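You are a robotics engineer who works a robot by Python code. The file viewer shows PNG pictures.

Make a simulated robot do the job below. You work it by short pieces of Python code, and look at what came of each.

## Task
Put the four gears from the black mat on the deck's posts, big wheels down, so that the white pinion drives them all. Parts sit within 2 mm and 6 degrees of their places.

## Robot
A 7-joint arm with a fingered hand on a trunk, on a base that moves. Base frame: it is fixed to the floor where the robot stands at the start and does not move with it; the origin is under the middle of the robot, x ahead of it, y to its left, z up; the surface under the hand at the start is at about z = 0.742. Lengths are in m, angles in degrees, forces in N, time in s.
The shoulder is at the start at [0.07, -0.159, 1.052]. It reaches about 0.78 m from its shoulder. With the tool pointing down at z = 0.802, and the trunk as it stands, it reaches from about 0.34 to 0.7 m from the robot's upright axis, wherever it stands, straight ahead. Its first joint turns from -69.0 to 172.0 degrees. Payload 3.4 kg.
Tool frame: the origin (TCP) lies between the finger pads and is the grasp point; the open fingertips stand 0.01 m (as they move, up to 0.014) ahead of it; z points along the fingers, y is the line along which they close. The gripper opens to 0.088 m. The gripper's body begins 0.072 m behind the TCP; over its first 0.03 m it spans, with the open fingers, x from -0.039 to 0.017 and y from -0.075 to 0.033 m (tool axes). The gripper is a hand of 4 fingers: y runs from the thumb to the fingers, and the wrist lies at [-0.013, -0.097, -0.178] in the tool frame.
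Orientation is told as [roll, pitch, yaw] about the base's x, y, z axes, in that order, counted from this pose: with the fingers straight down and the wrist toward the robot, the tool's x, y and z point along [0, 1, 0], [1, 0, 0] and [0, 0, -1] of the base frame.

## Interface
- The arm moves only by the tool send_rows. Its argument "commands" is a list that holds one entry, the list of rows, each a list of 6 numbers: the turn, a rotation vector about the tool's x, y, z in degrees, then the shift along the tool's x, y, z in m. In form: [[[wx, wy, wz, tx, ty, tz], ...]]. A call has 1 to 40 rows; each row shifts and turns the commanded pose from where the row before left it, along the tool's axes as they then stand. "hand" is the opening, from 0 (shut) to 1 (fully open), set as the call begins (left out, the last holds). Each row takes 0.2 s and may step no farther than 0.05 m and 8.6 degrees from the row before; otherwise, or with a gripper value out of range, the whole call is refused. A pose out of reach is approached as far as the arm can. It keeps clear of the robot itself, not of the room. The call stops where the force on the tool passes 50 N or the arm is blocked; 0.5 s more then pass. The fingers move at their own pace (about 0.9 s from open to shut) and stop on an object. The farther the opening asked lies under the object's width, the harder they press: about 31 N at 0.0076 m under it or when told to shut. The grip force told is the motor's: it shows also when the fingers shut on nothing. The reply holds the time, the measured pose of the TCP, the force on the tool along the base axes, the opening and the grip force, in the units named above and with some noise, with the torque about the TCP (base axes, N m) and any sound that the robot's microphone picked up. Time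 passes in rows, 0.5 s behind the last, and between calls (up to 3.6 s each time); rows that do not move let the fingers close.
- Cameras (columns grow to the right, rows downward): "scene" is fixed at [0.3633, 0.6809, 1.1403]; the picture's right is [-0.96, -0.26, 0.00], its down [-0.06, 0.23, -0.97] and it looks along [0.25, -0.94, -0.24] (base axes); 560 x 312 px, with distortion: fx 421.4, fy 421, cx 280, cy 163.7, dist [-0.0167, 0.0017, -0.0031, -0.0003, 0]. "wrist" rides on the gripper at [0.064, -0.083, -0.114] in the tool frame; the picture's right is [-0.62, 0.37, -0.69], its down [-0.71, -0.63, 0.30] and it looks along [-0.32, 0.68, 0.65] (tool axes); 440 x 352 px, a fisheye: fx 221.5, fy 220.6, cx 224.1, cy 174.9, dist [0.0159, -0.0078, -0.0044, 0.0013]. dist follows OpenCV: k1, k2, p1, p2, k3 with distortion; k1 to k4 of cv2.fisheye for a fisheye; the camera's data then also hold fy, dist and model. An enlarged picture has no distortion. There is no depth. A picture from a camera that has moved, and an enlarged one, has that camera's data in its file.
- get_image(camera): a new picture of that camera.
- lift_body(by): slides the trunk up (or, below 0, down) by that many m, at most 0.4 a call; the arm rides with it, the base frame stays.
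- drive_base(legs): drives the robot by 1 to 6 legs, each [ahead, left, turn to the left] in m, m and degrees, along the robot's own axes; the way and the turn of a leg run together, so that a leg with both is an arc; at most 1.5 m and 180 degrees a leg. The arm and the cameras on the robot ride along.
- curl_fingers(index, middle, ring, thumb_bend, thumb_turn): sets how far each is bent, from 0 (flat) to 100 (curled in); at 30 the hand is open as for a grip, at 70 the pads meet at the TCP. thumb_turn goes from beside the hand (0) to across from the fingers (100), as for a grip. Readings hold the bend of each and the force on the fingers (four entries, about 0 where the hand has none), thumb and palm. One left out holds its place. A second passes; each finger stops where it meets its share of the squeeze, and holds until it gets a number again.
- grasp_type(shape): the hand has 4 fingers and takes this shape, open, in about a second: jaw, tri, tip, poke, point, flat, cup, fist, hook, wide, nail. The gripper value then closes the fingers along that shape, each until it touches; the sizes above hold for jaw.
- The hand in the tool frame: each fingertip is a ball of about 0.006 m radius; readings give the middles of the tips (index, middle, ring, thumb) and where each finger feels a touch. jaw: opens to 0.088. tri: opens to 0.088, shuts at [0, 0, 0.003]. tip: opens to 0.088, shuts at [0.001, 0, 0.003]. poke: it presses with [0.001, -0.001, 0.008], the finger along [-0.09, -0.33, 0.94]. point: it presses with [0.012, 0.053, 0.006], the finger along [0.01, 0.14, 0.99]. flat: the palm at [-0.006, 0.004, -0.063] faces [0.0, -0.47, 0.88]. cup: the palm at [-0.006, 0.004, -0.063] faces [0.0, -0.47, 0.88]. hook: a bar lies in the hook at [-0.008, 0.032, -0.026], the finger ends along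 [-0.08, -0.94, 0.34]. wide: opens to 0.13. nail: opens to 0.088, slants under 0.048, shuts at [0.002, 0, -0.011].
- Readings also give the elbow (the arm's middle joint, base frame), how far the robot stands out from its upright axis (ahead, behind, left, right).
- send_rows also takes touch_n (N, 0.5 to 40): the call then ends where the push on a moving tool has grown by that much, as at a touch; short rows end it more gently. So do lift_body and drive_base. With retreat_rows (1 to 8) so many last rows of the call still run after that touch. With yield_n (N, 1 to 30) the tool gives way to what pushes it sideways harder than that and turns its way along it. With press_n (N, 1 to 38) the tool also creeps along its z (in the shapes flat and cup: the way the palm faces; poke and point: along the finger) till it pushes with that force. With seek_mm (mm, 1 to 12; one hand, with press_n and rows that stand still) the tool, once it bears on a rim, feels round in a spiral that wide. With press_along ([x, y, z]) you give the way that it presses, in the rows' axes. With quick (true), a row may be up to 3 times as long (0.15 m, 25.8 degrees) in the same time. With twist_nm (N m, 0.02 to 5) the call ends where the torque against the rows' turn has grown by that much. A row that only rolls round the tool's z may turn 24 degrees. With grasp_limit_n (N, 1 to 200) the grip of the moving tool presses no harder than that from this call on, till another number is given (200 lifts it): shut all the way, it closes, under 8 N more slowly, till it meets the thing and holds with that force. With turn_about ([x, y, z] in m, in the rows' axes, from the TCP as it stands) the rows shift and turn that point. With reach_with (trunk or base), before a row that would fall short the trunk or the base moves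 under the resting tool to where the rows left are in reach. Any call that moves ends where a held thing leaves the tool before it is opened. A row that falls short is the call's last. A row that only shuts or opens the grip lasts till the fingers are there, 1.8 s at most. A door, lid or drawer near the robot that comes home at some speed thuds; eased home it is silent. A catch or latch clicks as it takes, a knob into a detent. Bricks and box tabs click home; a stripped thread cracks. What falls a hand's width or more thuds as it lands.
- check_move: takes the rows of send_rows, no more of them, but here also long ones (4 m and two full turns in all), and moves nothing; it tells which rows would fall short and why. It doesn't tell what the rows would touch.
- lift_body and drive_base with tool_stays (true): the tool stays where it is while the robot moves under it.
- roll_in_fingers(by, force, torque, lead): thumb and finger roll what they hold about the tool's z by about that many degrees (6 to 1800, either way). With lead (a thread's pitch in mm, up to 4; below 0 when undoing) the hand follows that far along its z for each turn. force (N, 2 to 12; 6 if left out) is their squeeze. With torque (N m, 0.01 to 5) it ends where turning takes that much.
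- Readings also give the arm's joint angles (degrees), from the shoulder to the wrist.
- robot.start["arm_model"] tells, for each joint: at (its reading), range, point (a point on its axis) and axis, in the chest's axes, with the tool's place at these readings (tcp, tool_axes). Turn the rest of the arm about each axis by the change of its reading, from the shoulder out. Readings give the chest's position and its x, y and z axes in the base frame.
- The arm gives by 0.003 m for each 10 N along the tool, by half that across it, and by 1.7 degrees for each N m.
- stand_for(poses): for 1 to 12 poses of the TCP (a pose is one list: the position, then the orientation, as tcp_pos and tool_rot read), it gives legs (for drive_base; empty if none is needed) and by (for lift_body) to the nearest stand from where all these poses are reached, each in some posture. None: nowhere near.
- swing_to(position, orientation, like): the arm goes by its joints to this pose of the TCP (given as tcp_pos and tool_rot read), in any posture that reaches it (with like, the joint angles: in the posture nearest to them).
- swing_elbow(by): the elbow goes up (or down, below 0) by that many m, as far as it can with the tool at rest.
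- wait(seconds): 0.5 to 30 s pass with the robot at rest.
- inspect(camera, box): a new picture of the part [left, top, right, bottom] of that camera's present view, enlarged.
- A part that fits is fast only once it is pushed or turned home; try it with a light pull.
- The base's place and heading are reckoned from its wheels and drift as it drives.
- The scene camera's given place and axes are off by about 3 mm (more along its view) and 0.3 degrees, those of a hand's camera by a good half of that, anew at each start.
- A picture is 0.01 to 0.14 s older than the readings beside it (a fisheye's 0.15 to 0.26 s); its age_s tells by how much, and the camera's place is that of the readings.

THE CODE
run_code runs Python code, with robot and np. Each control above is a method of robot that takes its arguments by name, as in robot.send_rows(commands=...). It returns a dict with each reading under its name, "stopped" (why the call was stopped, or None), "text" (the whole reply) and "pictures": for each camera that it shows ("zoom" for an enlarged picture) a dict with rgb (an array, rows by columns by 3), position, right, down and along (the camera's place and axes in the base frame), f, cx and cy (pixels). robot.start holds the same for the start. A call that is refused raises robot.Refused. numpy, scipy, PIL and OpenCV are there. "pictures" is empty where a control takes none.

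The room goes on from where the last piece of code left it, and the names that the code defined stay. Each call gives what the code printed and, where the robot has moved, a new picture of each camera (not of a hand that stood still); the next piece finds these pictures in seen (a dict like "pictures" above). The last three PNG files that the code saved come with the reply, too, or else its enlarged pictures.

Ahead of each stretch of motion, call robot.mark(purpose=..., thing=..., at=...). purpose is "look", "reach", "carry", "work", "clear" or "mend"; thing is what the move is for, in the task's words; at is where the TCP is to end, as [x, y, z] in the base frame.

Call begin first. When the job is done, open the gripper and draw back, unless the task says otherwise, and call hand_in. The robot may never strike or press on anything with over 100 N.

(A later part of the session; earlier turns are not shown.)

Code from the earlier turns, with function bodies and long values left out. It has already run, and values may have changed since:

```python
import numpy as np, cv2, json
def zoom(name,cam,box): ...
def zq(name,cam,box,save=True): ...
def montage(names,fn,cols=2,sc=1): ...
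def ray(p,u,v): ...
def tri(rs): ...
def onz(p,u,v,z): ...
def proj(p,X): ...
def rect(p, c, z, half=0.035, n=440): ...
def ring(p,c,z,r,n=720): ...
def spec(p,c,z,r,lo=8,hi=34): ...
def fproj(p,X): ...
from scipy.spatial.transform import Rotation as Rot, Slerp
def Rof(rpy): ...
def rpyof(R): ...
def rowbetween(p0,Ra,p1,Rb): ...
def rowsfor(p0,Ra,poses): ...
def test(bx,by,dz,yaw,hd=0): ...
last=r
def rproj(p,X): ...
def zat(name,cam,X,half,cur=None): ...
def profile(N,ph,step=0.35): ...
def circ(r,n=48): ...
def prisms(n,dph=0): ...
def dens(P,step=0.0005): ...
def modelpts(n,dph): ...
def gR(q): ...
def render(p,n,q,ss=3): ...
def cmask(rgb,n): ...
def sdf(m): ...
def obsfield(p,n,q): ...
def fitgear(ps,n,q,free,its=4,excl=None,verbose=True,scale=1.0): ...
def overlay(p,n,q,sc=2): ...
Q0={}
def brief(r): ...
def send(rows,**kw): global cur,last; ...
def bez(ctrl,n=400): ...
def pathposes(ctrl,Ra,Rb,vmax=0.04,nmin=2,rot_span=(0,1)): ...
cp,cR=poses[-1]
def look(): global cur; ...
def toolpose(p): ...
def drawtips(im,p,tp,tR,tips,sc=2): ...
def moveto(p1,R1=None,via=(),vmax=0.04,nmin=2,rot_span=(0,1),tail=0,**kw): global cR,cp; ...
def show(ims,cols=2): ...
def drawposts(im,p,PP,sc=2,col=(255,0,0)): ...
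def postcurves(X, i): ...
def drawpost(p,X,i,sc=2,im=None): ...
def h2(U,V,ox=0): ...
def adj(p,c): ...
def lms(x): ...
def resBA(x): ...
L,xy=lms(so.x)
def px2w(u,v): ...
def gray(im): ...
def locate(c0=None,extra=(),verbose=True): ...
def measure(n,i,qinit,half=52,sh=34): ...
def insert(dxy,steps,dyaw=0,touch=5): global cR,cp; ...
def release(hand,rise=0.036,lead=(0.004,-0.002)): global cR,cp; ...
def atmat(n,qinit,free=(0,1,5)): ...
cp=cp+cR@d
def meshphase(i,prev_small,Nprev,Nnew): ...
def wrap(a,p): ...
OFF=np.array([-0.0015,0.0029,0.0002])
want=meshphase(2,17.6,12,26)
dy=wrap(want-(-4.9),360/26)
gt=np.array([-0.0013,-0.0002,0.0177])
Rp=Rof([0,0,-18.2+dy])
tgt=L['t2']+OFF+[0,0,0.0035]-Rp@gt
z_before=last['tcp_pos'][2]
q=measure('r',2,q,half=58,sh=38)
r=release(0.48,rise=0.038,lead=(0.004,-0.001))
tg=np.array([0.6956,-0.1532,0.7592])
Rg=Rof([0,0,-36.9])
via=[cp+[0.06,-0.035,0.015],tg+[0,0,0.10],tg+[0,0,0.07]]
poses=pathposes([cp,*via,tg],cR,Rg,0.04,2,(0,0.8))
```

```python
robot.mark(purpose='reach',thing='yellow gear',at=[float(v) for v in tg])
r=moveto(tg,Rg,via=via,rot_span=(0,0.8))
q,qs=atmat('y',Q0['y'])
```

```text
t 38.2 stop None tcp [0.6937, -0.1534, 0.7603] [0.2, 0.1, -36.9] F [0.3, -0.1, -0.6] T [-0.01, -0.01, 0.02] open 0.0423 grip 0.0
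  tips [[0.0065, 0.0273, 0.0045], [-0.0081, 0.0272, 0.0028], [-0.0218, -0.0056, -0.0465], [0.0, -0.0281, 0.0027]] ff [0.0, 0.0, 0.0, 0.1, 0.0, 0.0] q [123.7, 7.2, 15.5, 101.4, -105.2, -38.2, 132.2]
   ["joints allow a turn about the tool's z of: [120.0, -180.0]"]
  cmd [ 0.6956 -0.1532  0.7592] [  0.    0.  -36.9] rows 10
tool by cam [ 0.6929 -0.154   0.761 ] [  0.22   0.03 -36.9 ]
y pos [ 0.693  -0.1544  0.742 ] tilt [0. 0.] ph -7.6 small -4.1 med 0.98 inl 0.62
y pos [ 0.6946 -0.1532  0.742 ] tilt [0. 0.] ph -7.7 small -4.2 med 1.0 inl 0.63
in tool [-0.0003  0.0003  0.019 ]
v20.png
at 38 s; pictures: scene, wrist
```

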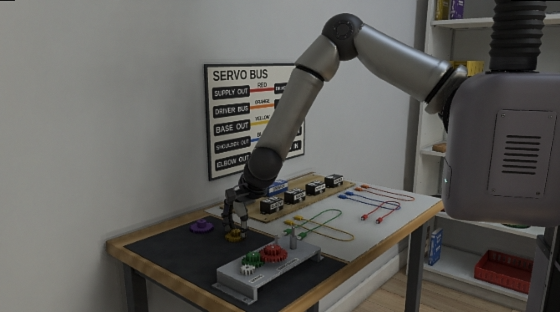

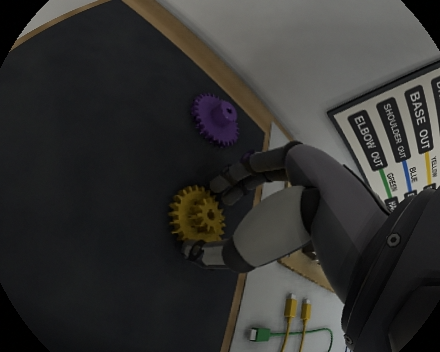

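View /workdir/runs/start0/v20.png

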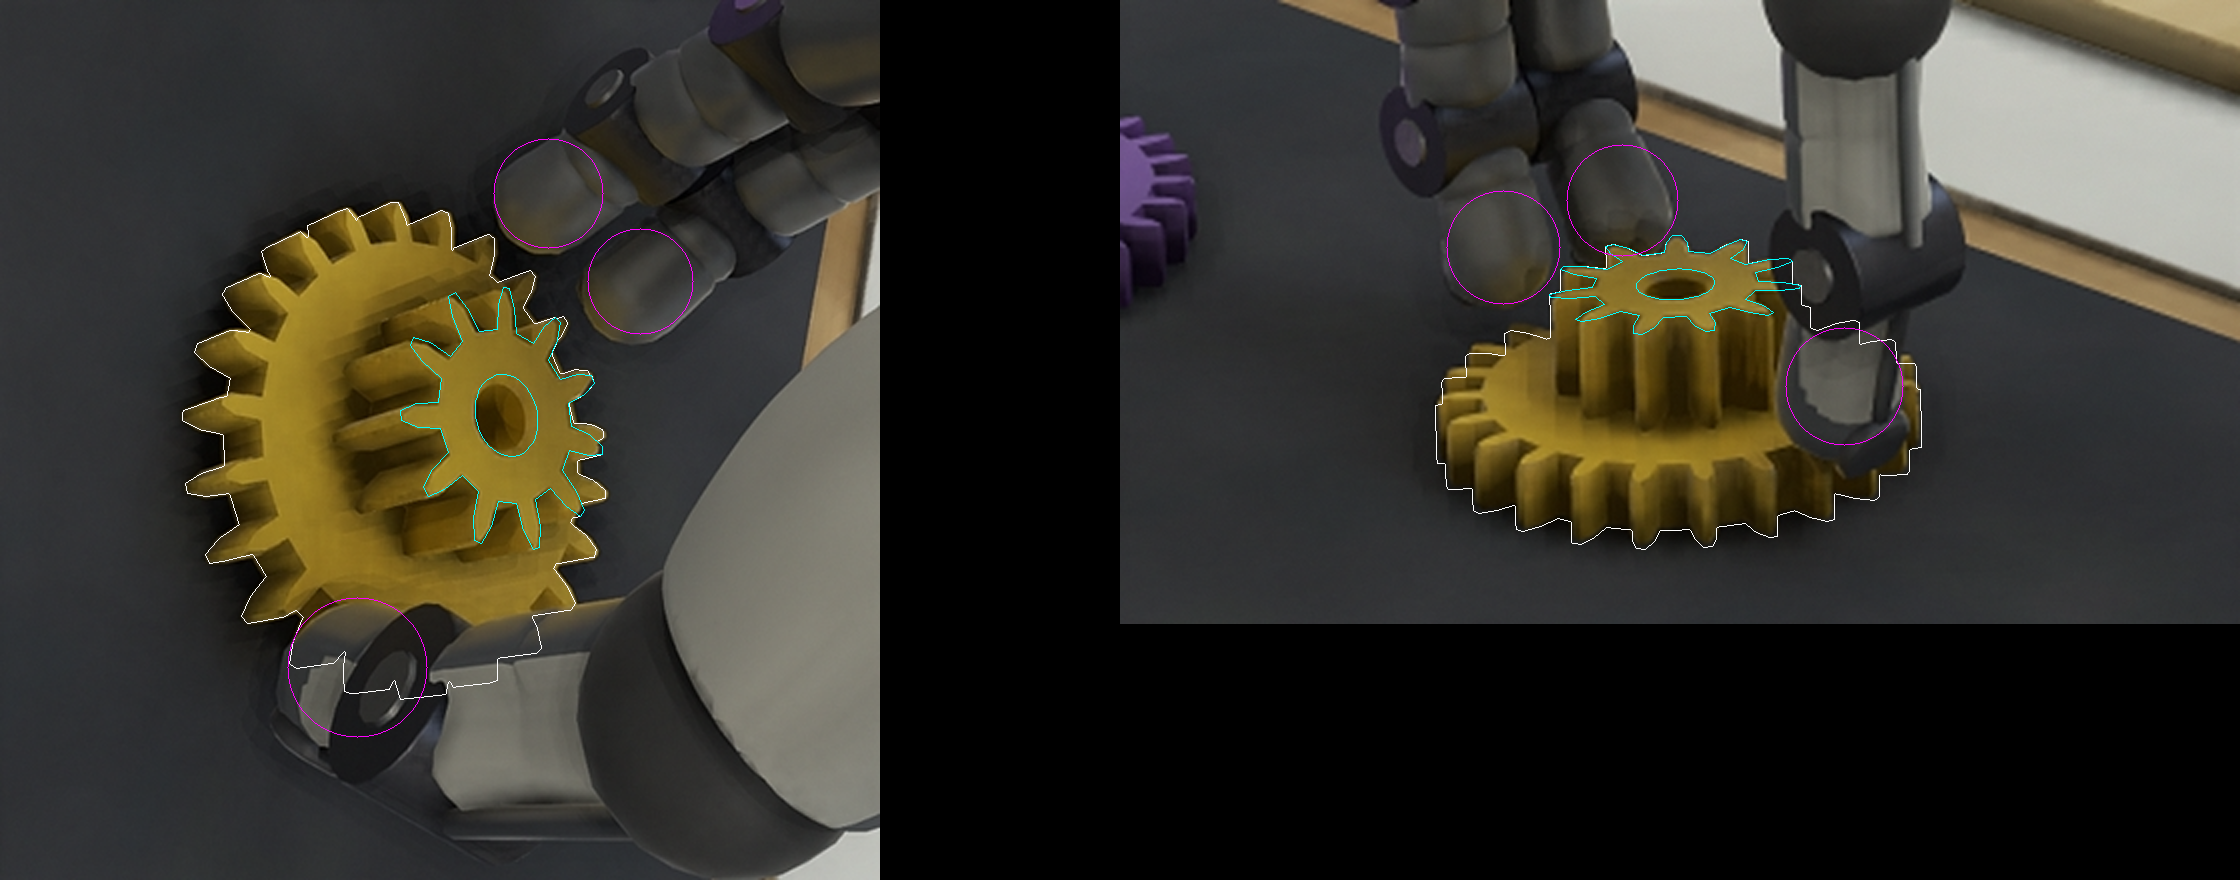

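```python
d=np.array([0.0005,0.0003,0.0004])
r=send([[0,0,0,*map(float,d)]]+[[0.]*6]*6,hand=0.0,grasp_limit_n=16);cp=cp+cR@d
q,qs=atmat('y',q)
```

```text
t 40.6 stop None tcp [0.6941, -0.1529, 0.7601] [0.2, 0.1, -36.9] F [0.5, -0.2, 0.7] T [-0.02, -0.04, 0.03] open 0.0131 grip 16.2
  tips [[0.0082, 0.0116, 0.0038], [-0.0078, 0.0107, 0.0019], [-0.021, -0.0068, -0.0531], [-0.0009, -0.015, 0.002]] ff [12.3, 5.7, 0.1, 0.0, 18.0, 0.1] q [123.6, 7.1, 15.6, 101.2, -105.1, -38.2, 132.1]
   ['mean force: [0.1, -0.2, 0.5]', 'touch: [[0.0073, 0.01, 0.0037], [-0.0068, 0.0084, 0.0021], -, [-0.0003, -0.0132, 0.0017]]', "joints allow a turn about the tool's z of: [120.0, -180.0]"]
tool by cam [ 0.6952 -0.1533  0.7595] [  0.28   0.01 -36.85]
y pos [ 0.6942 -0.1519  0.742 ] tilt [0. 0.] ph 1.5 small 4.9 med 1.39 inl 0.52
y pos [ 0.6946 -0.1526  0.742 ] tilt [0. 0.] ph 1.4 small 4.9 med 1.27 inl 0.57
in tool [ 0.0005 -0.0017  0.0175]
v21.png
at 41 s; pictures: scene, wrist
```

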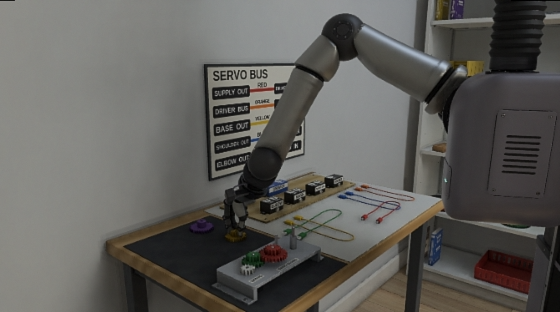

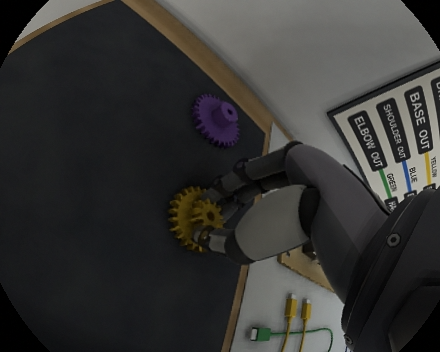

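View /workdir/runs/start0/v21.png

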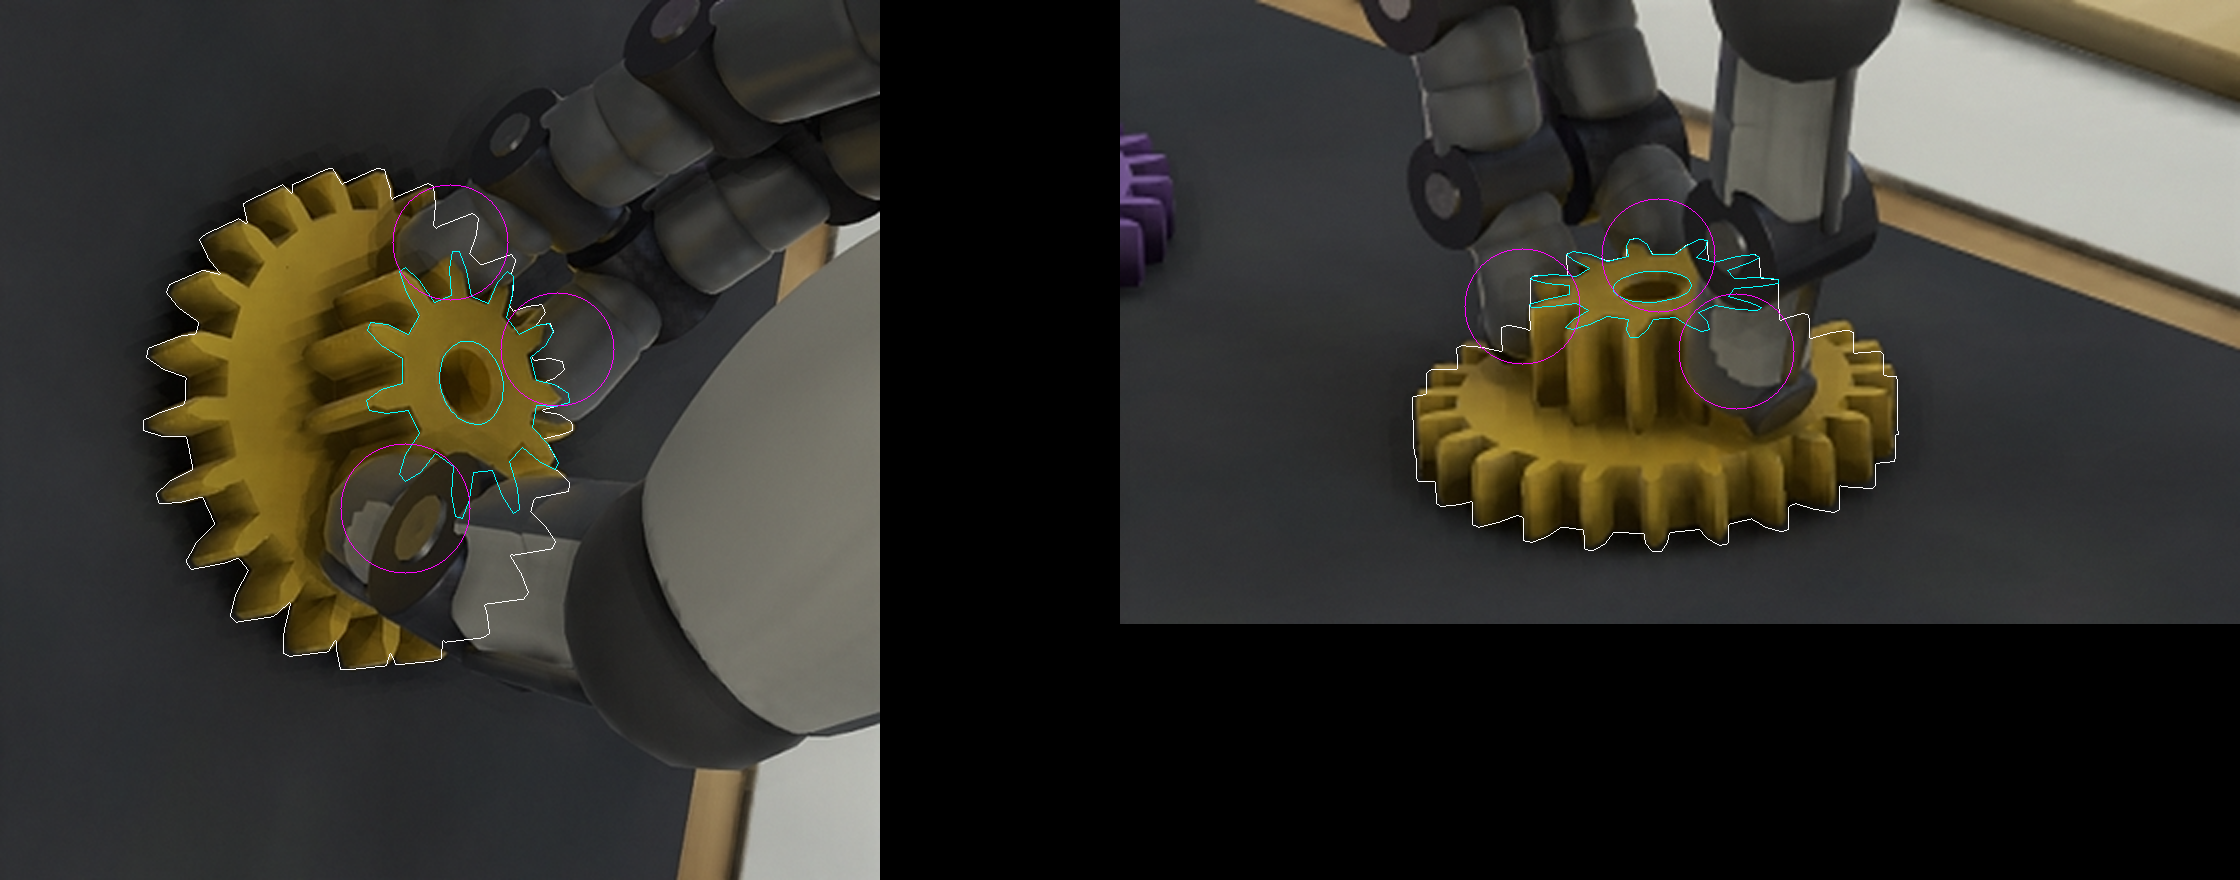

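```python
OFF=np.array([-0.0004,0.002,0.0009])
want=meshphase(3,-6.8,14,23);dy=wrap(want-1.5,360/23);print(want,dy)
gt=np.array([0.0005,-0.0017,0.0175]);Rp=Rof([0,0,-36.9+dy])
tgt=L['t3']+OFF+[0,0,0.0035]-Rp@gt
via=[cp+[0,0,0.07],cp+[-0.01,0.01,0.13],tgt+[0.02,-0.01,0.06],tgt+[0,0,0.055]]
poses=pathposes([cp,*via,tgt],cR,Rp,0.04,2,(0.1,0.9));print(robot.check_move(commands=[rowsfor(cp,cR,poses)])['text']);print(np.array([p for p,_ in poses]))
robot.mark(purpose='carry',thing='yellow gear',at=[float(tgt[0]),float(tgt[1]),0.806])
r=moveto(tgt,Rp,via=via,rot_span=(0.1,0.9))
q=np.array([*(L['t3']+[0,0,0.0035]),0,0,1.5+dy,q[6]])
q=measure('y',3,q,half=58,sh=38)
```

```text
8.228018124722627 6.7280181247226265
every row is in reach
fingertips at the last pose, as now bent (base frame): [[0.584, -0.049, 0.826], [0.575, -0.062, 0.828], [0.554, -0.065, 0.883], [0.556, -0.043, 0.828]]
[[ 0.6961 -0.1529  0.7663]
 [ 0.6951 -0.152   0.7865]
 [ 0.6899 -0.1473  0.8154]
 [ 0.6751 -0.1343  0.8455]
 [ 0.6503 -0.1129  0.8672]
 [ 0.6212 -0.0886  0.8772]
 [ 0.5932 -0.066   0.875 ]
 [ 0.5749 -0.0524  0.8572]
 [ 0.5712 -0.05    0.8376]
 [ 0.571  -0.0499  0.8301]]
t 43.1 stop None tcp [0.5705, -0.0499, 0.8314] [0.0, -0.1, -30.4] F [-0.3, 0.3, 0.4] T [-0.04, 0.04, -0.01] open 0.0135 grip 11.3
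  tips [[0.0082, 0.0116, 0.0038], [-0.0087, 0.0116, 0.0029], [-0.0211, -0.0026, -0.0556], [0.0001, -0.0157, 0.0023]] ff [12.1, 5.3, 0.0, 0.0, 13.8, 0.1] q [144.7, -2.1, 31.5, 128.6, -97.7, -45.8, 144.1]
   ['touch: [[0.0072, 0.0099, 0.0039], [-0.0046, 0.0093, 0.0033], -, [-0.0009, -0.0127, 0.0017]]', "joints allow a turn about the tool's z of: [120.0, -210.0]"]
  cmd [ 0.571  -0.0499  0.8301] [  0.    0.  -30.2] rows 10
cam corr [ 2.07 -3.42 -2.16 -0.28 -0.54 -0.2 ] n 6 rms 0.73 [0.98, 0.99, 0.95, 0.91, 0.98, 0.84]
y pos [ 0.5707 -0.0525  0.812 ] tilt [-0.5  2.2] ph 6.3 small 9.8 med 0.79 inl 0.68
gear - post top (mm) [ 0.54 -1.96  3.77]  above seat 23.87  in tool [-0.0001 -0.0011  0.0193] tool [ 0.5715 -0.0529  0.8314] [ -0.03  -0.88 -30.33]
v22.png
at 43 s; pictures: scene, wrist
```

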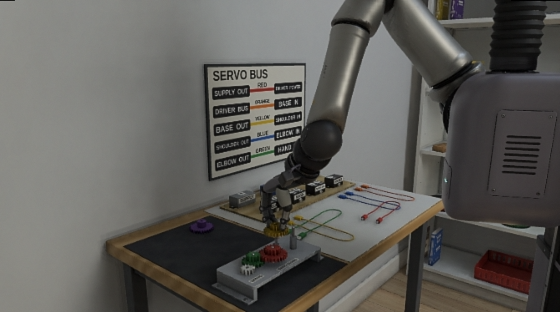

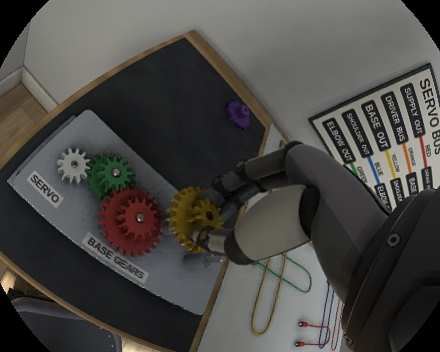

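View /workdir/runs/start0/v22.png

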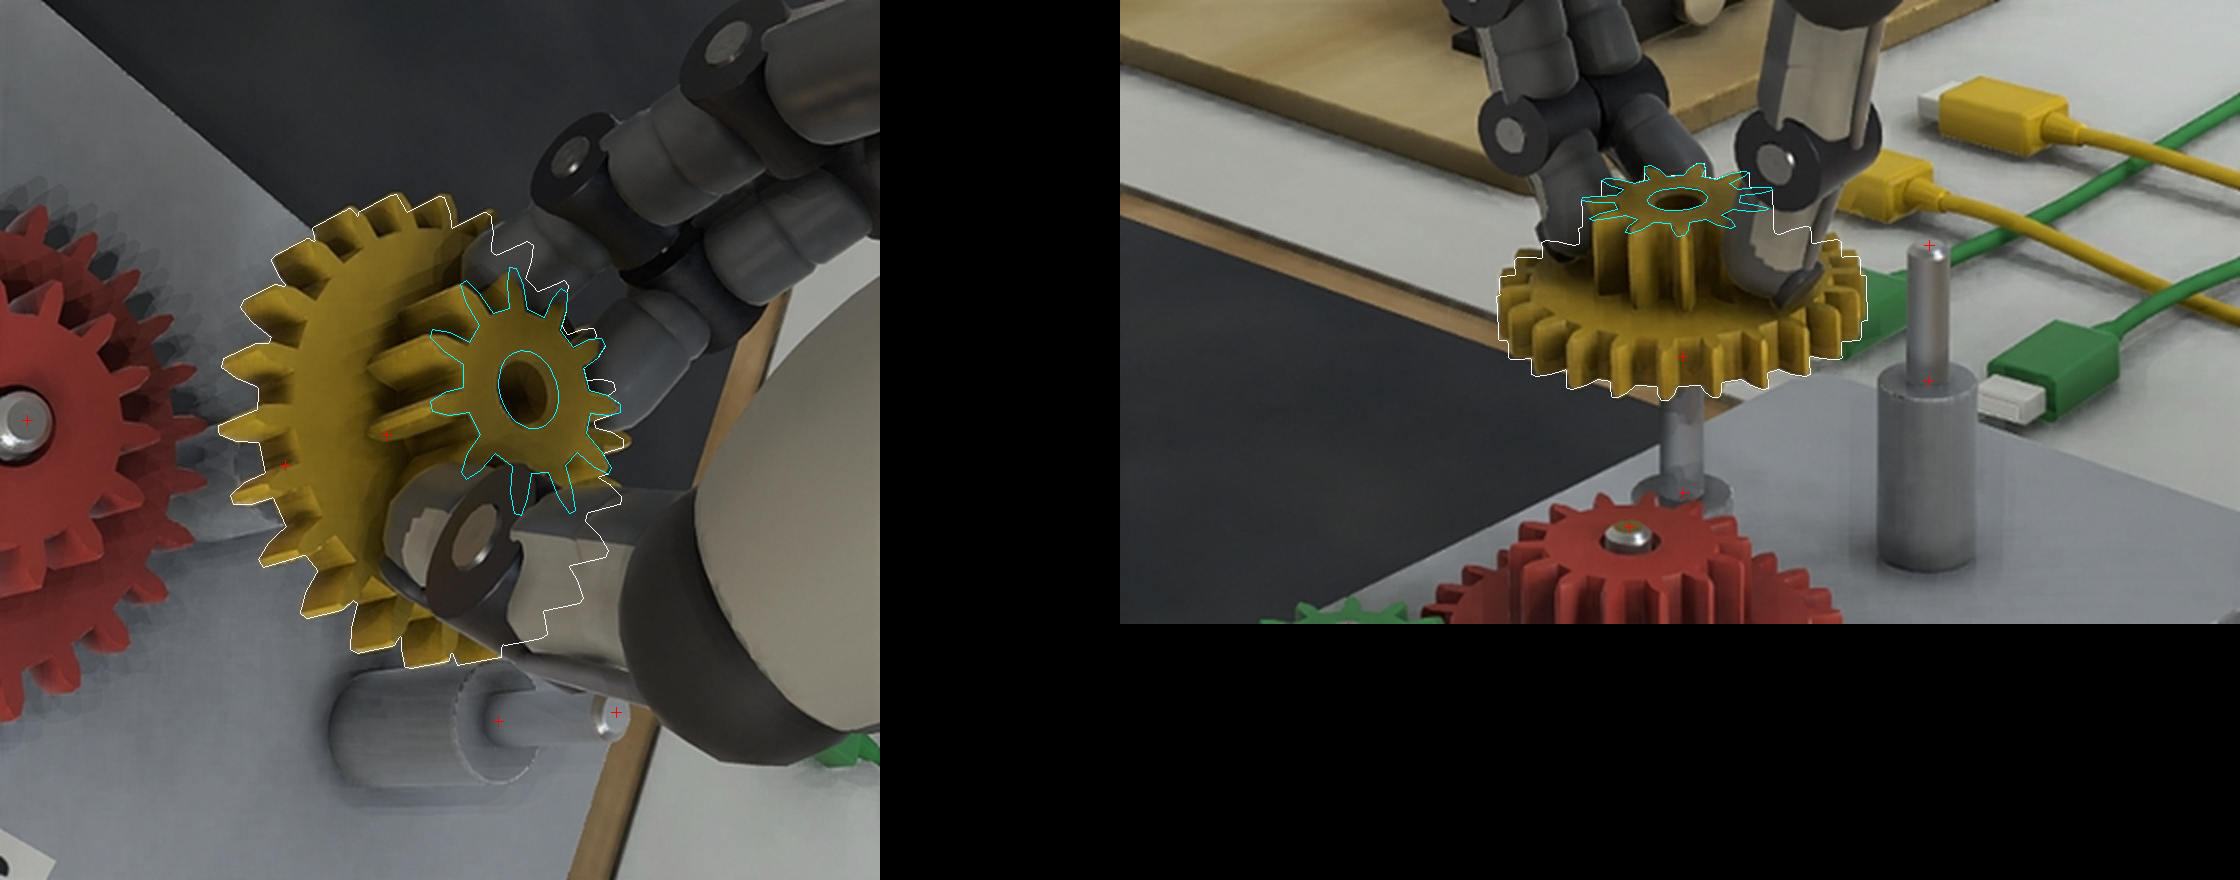

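```python
c=locate()
ims=[]
for k in (1,2,4):
    p=zat('w7_%d'%k,'wrist',L['t%d'%k],12,cur);pa=adj(p,c)
    im=cv2.resize(p['rgb'],None,fx=2,fy=2,interpolation=cv2.INTER_CUBIC);u,v=(proj(pa,L['t%d'%k])+0.5)*2-0.5;print(k,u,v)
    drawposts(im,pa,[L['t%d'%k]]);ims.append(im[240:640,240:640])
top=q[:3]+gR(q)@[0,0,0.018]
p=zat('w7_b','wrist',top,12,cur);pa=adj(p,c);im=cv2.resize(p['rgb'],None,fx=2,fy=2,interpolation=cv2.INTER_CUBIC);print((proj(pa,top)+0.5)*2-0.5);ims.append(drawposts(im,pa,[top])[240:640,240:640])
p=zat('s7_b','scene',top,12,cur);im=cv2.resize(p['rgb'],None,fx=2,fy=2,interpolation=cv2.INTER_CUBIC);print((proj(p,top)+0.5)*2-0.5);ims.append(drawposts(im,p,[top])[112:512,360:760])
ims=[cv2.resize(i,None,fx=1.5,fy=1.5,interpolation=cv2.INTER_CUBIC) for i in ims]
show(ims,cols=3)
```

```text
cam corr [ 2.07 -3.42 -2.16 -0.28 -0.54 -0.2 ] n 6 rms 0.73 [0.98, 0.99, 0.95, 0.91, 0.98, 0.84]
1 335.83400059006294 471.1507245981246
2 367.6457863581411 476.3201716277223
4 396.7912088684747 481.5924068700381
[389.2087 467.1133]
[552.0211 318.6438]
v23.png
at 43 s; pictures: v23.png
```

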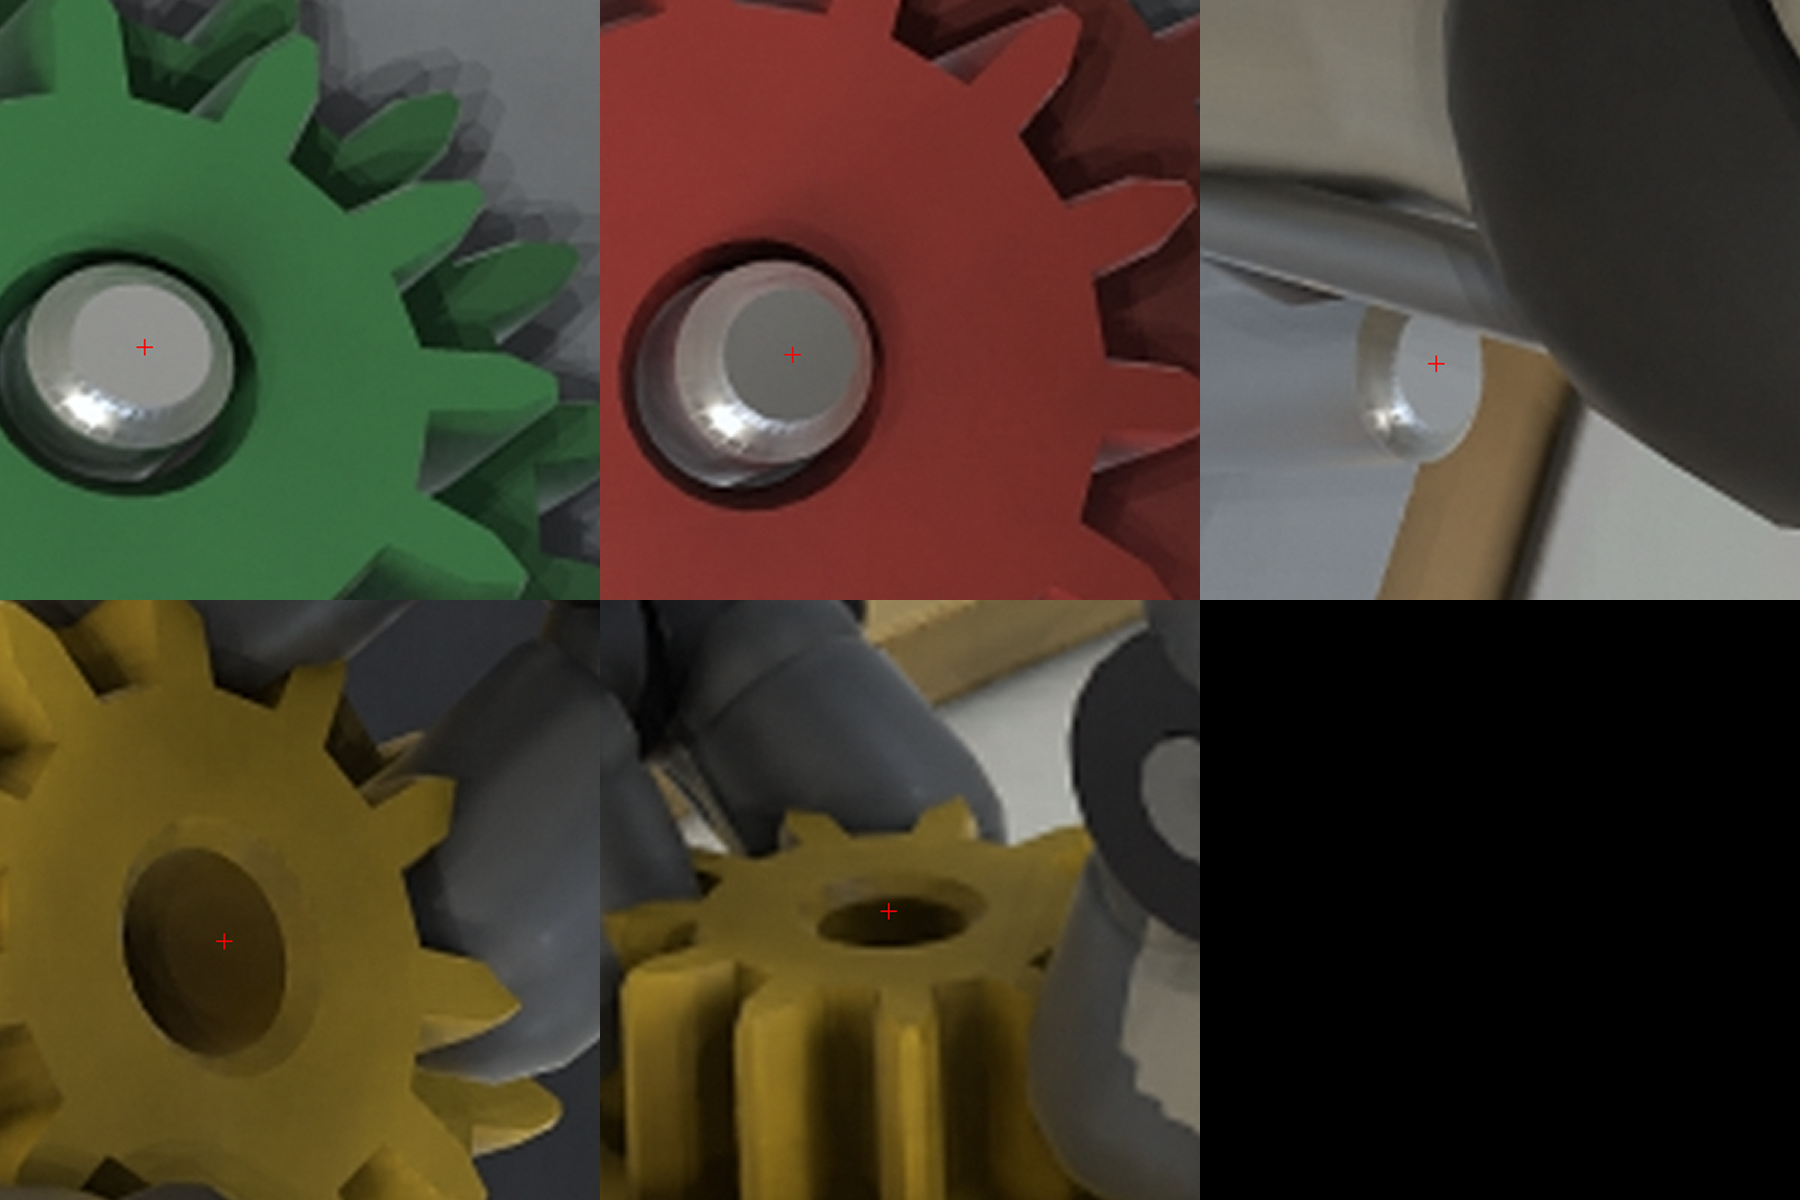

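View /workdir/runs/start0/v23.png

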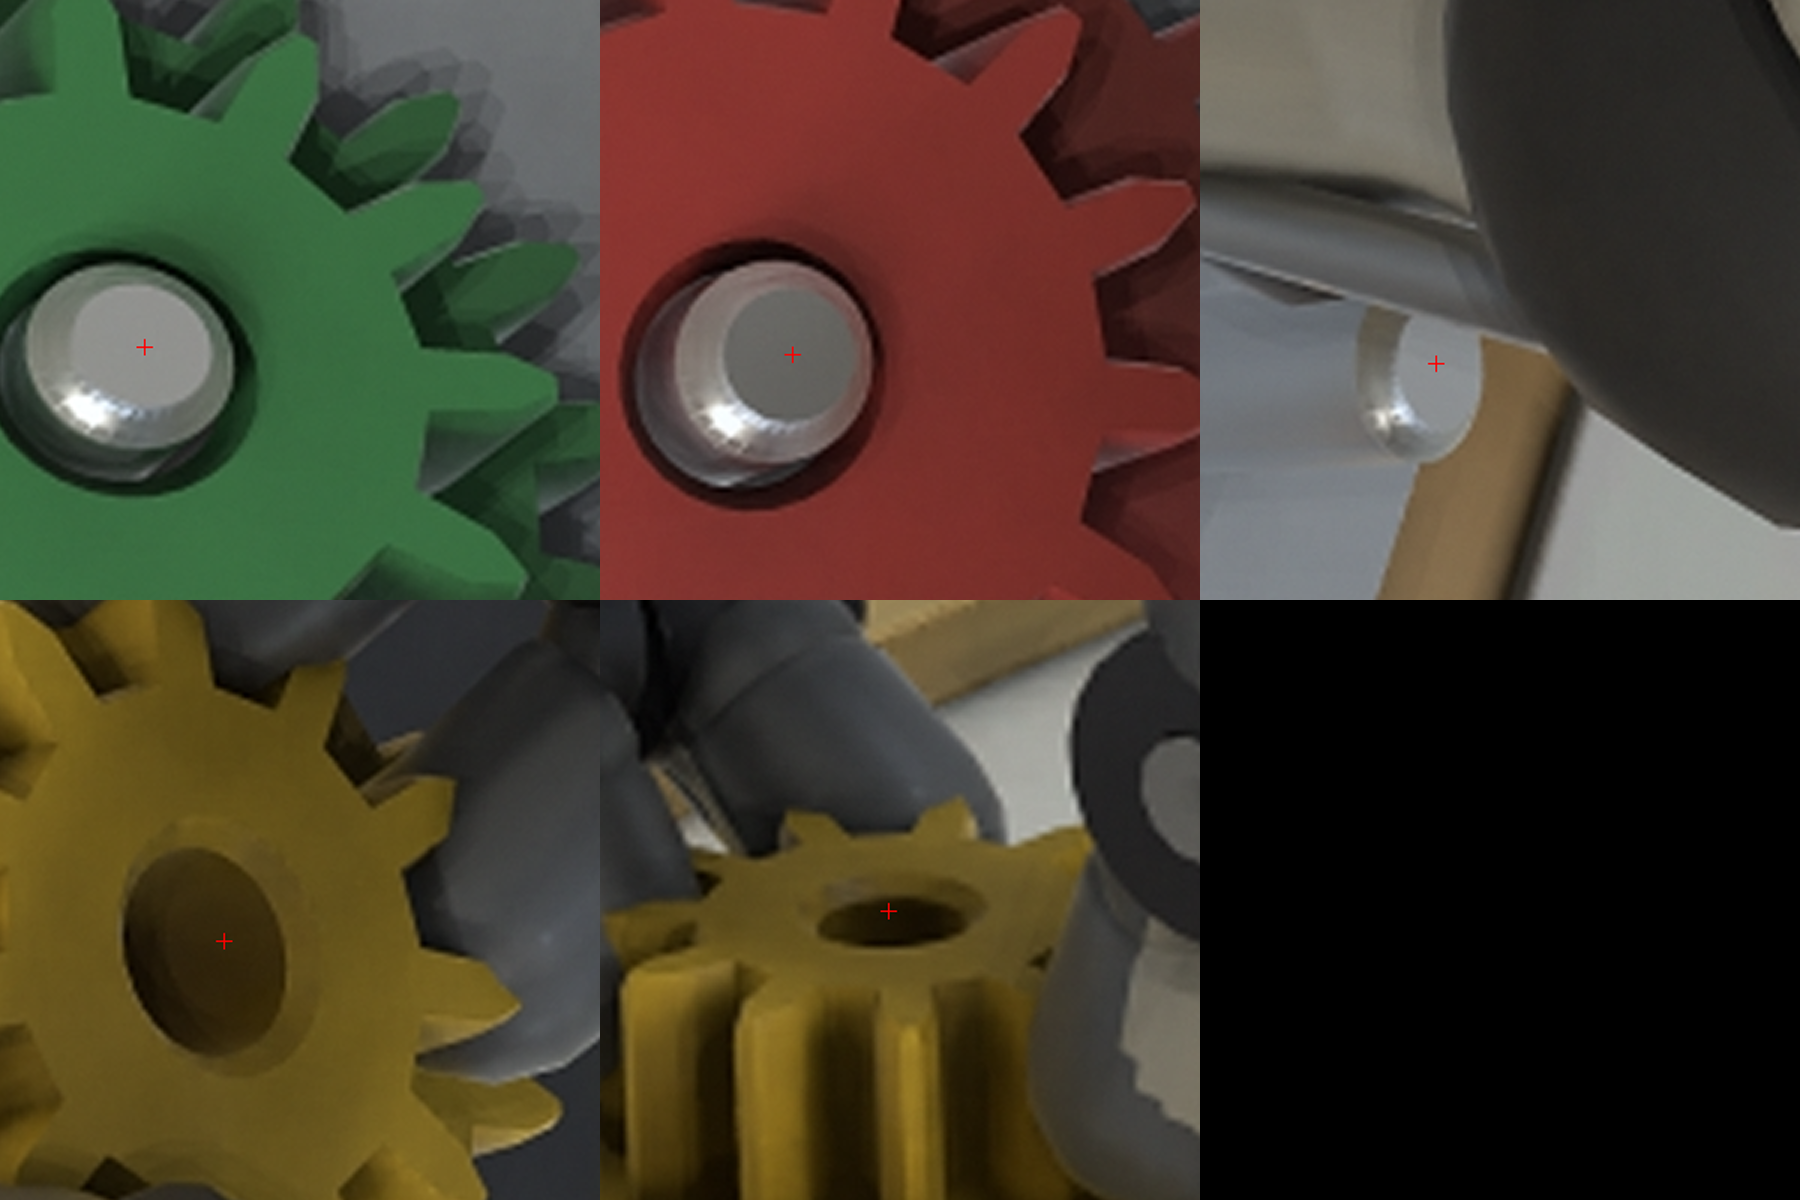

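```python
def insert2(dxy,steps,rotvec,gt,touch=7):
    global cp,cR
    dR=Rot.from_rotvec(rotvec,degrees=True).as_matrix();R=dR@cR
    g=cp+cR@gt+np.array([dxy[0],dxy[1],0])*1e-3;poses=[]
    for d in steps:
        g=g+np.array([0,0,-d*1e-3]);poses.append((g-R@gt,R))
    z0=last['tcp_pos'][2];zc=cp[2]
    r=send(rowsfor(cp,cR,poses),touch_n=touch)
    print('went down (mm)',round((z0-r['tcp_pos'][2])*1e3,1),'of',sum(steps))
    cR=R;cp=poses[-1][0] if r['stopped'] is None else np.r_[poses[-1][0][:2],zc-(z0-r['tcp_pos'][2])]
    return r
z_before=last['tcp_pos'][2]
r=insert2([-0.5,1.75],[0.6,1.0,1.5,1.5,1.5,2.5,2.5,2.5,2.5,2,2,2,1.5,1,0.6],[0.4,-2.2,1.8],np.array([0,-0.0012,0.0188]))
q[:3]=L['s3']+[0,0,max(0,0.0239-(z_before-r['tcp_pos'][2]))];q[3:5]=0;q[5]+=1.8
q=measure('y',3,q,half=58,sh=38)
```

```text
t 45.2 stop stopped in row 8: the force on the tool changed by as much as was asked; the commanded pose now lies on the row's line, as far along as the tool got tcp [0.5693, -0.0492, 0.8236] [1.6, -1.6, -28.4] F [-0.2, -2.9, 0.2] T [-0.01, 0.03, -0.01] open 0.0131 grip 16.1
  tips [[0.0082, 0.0116, 0.0038], [-0.0069, 0.0109, 0.0037], [-0.0211, -0.0026, -0.0556], [0.0, -0.015, 0.0013]] ff [15.0, 7.6, 0.0, 0.1, 19.7, 0.1] q [143.8, -3.4, 30.9, 130.2, -104.5, -45.7, 150.4]
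   ['touch: [[0.0082, 0.0102, 0.0034], [-0.0062, 0.0097, 0.0026], -, [-0.0005, -0.012, 0.0016]]', "joints allow a turn about the tool's z of: [110.0, -210.0]", "stopped in row 8: the force on the tool changed by as much as was asked; the commanded pose now lies on the row's line, as far along as the tool got"]
went down (mm) 7.8 of 25.2
cam corr [ 1.65 -3.82 -3.74 -0.22 -0.57 -0.12] n 6 rms 0.72 [0.98, 0.98, 0.95, 0.91, 0.97, 0.82]
y pos [ 0.5704 -0.0506  0.8055] tilt [-3.   0.2] ph 9.2 small 12.7 med 0.83 inl 0.65
gear - post top (mm) [ 0.25  0.01 -2.72]  above seat 17.38  in tool [-0.     -0.0014  0.0173] tool [ 0.5708 -0.0513  0.8228] [  1.41  -2.43 -28.51]
v24.png
at 45 s; pictures: scene, wrist
```

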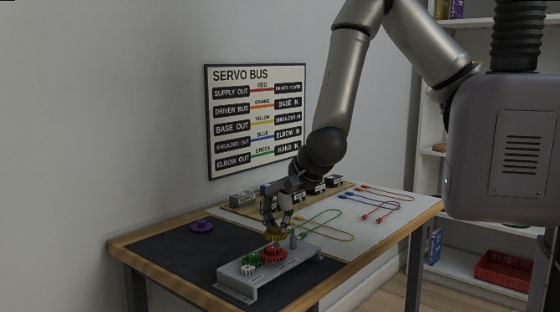

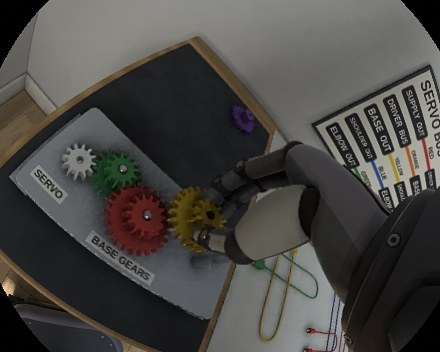

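View /workdir/runs/start0/v24.png

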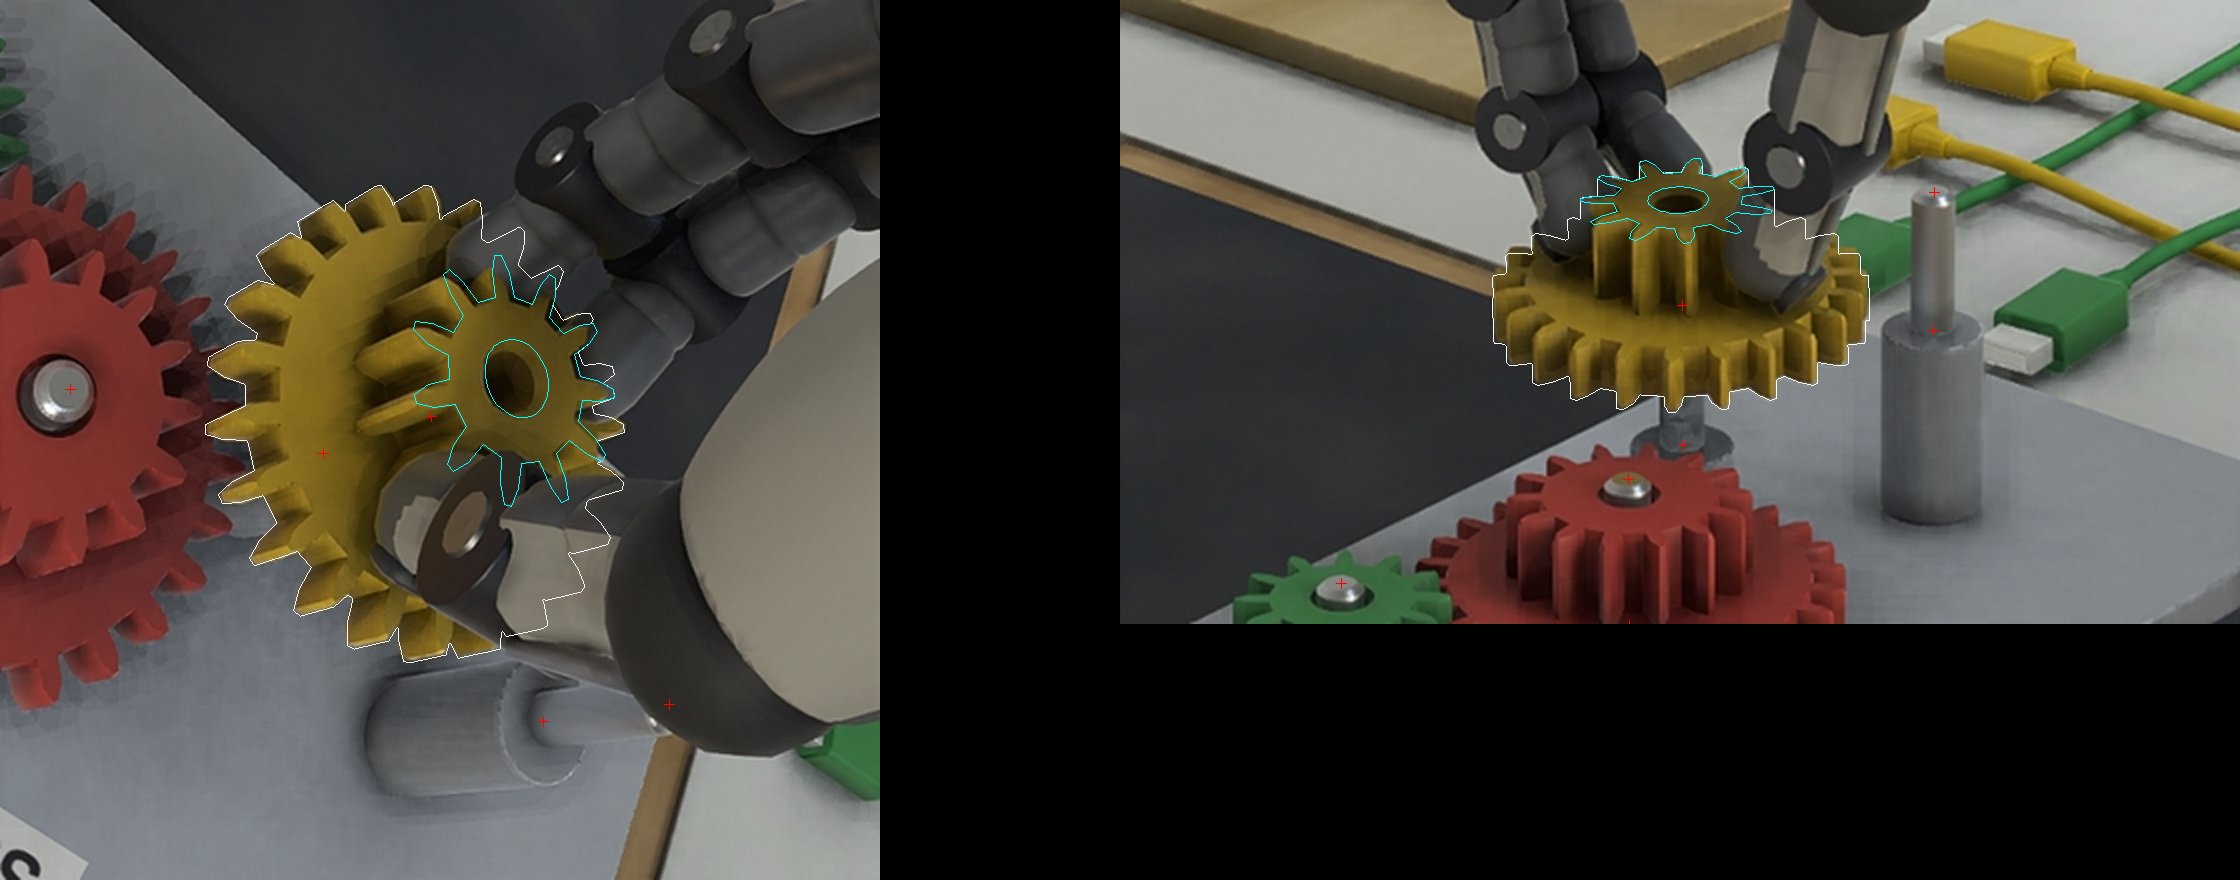

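```python
z_before=last['tcp_pos'][2]
r=insert2([-0.1,-1.1],[0.3,1.5,2,2.5,2.5,2,2,2,1.5,1.2,1,1],[0,0,-0.7],np.array([0,-0.0014,0.0173]))
q[:3]=L['s3']+[0,0,max(0,0.0174-(z_before-r['tcp_pos'][2]))];q[3:5]=0;q[5]-=0.7
q=measure('y',3,q,half=58,sh=38)
```

```text
t 47.9 stop None tcp [0.568, -0.0501, 0.8073] [1.5, -1.6, -28.8] F [0.1, -2.4, 3.1] T [0.04, 0.05, -0.01] open 0.013 grip 16.2
  tips [[0.0058, 0.0127, 0.0036], [-0.0081, 0.0099, 0.0022], [-0.0211, -0.0026, -0.0556], [0.0017, -0.0147, 0.0017]] ff [21.2, 13.4, 0.0, 0.1, 22.0, 0.0] q [140.4, -4.8, 29.8, 129.3, -107.7, -46.2, 154.5]
   ['touch: [[0.0051, 0.0102, 0.0048], [-0.005, 0.0096, 0.0043], -, [0.0025, -0.0125, 0.0029]]', "joints allow a turn about the tool's z of: [110.0, -210.0]"]
went down (mm) 16.3 of 19.5
cam corr [ 2.49 -3.09 -3.14 -0.25 -0.63 -0.16] n 6 rms 1.05 [0.98, 0.99, 0.94, 0.92, 0.96, 0.79]
y pos [ 0.5705 -0.0498  0.789 ] tilt [ 4.  -1.1] ph 6.0 small 9.5 med 2.33 inl 0.41
gear - post top (mm) [  0.32   0.79 -19.21]  above seat 0.89  in tool [ 0.0013 -0.0021  0.0168] tool [ 0.5708 -0.052   0.8058] [  1.58  -2.45 -28.97]
v25.png
at 48 s; pictures: scene, wrist
```

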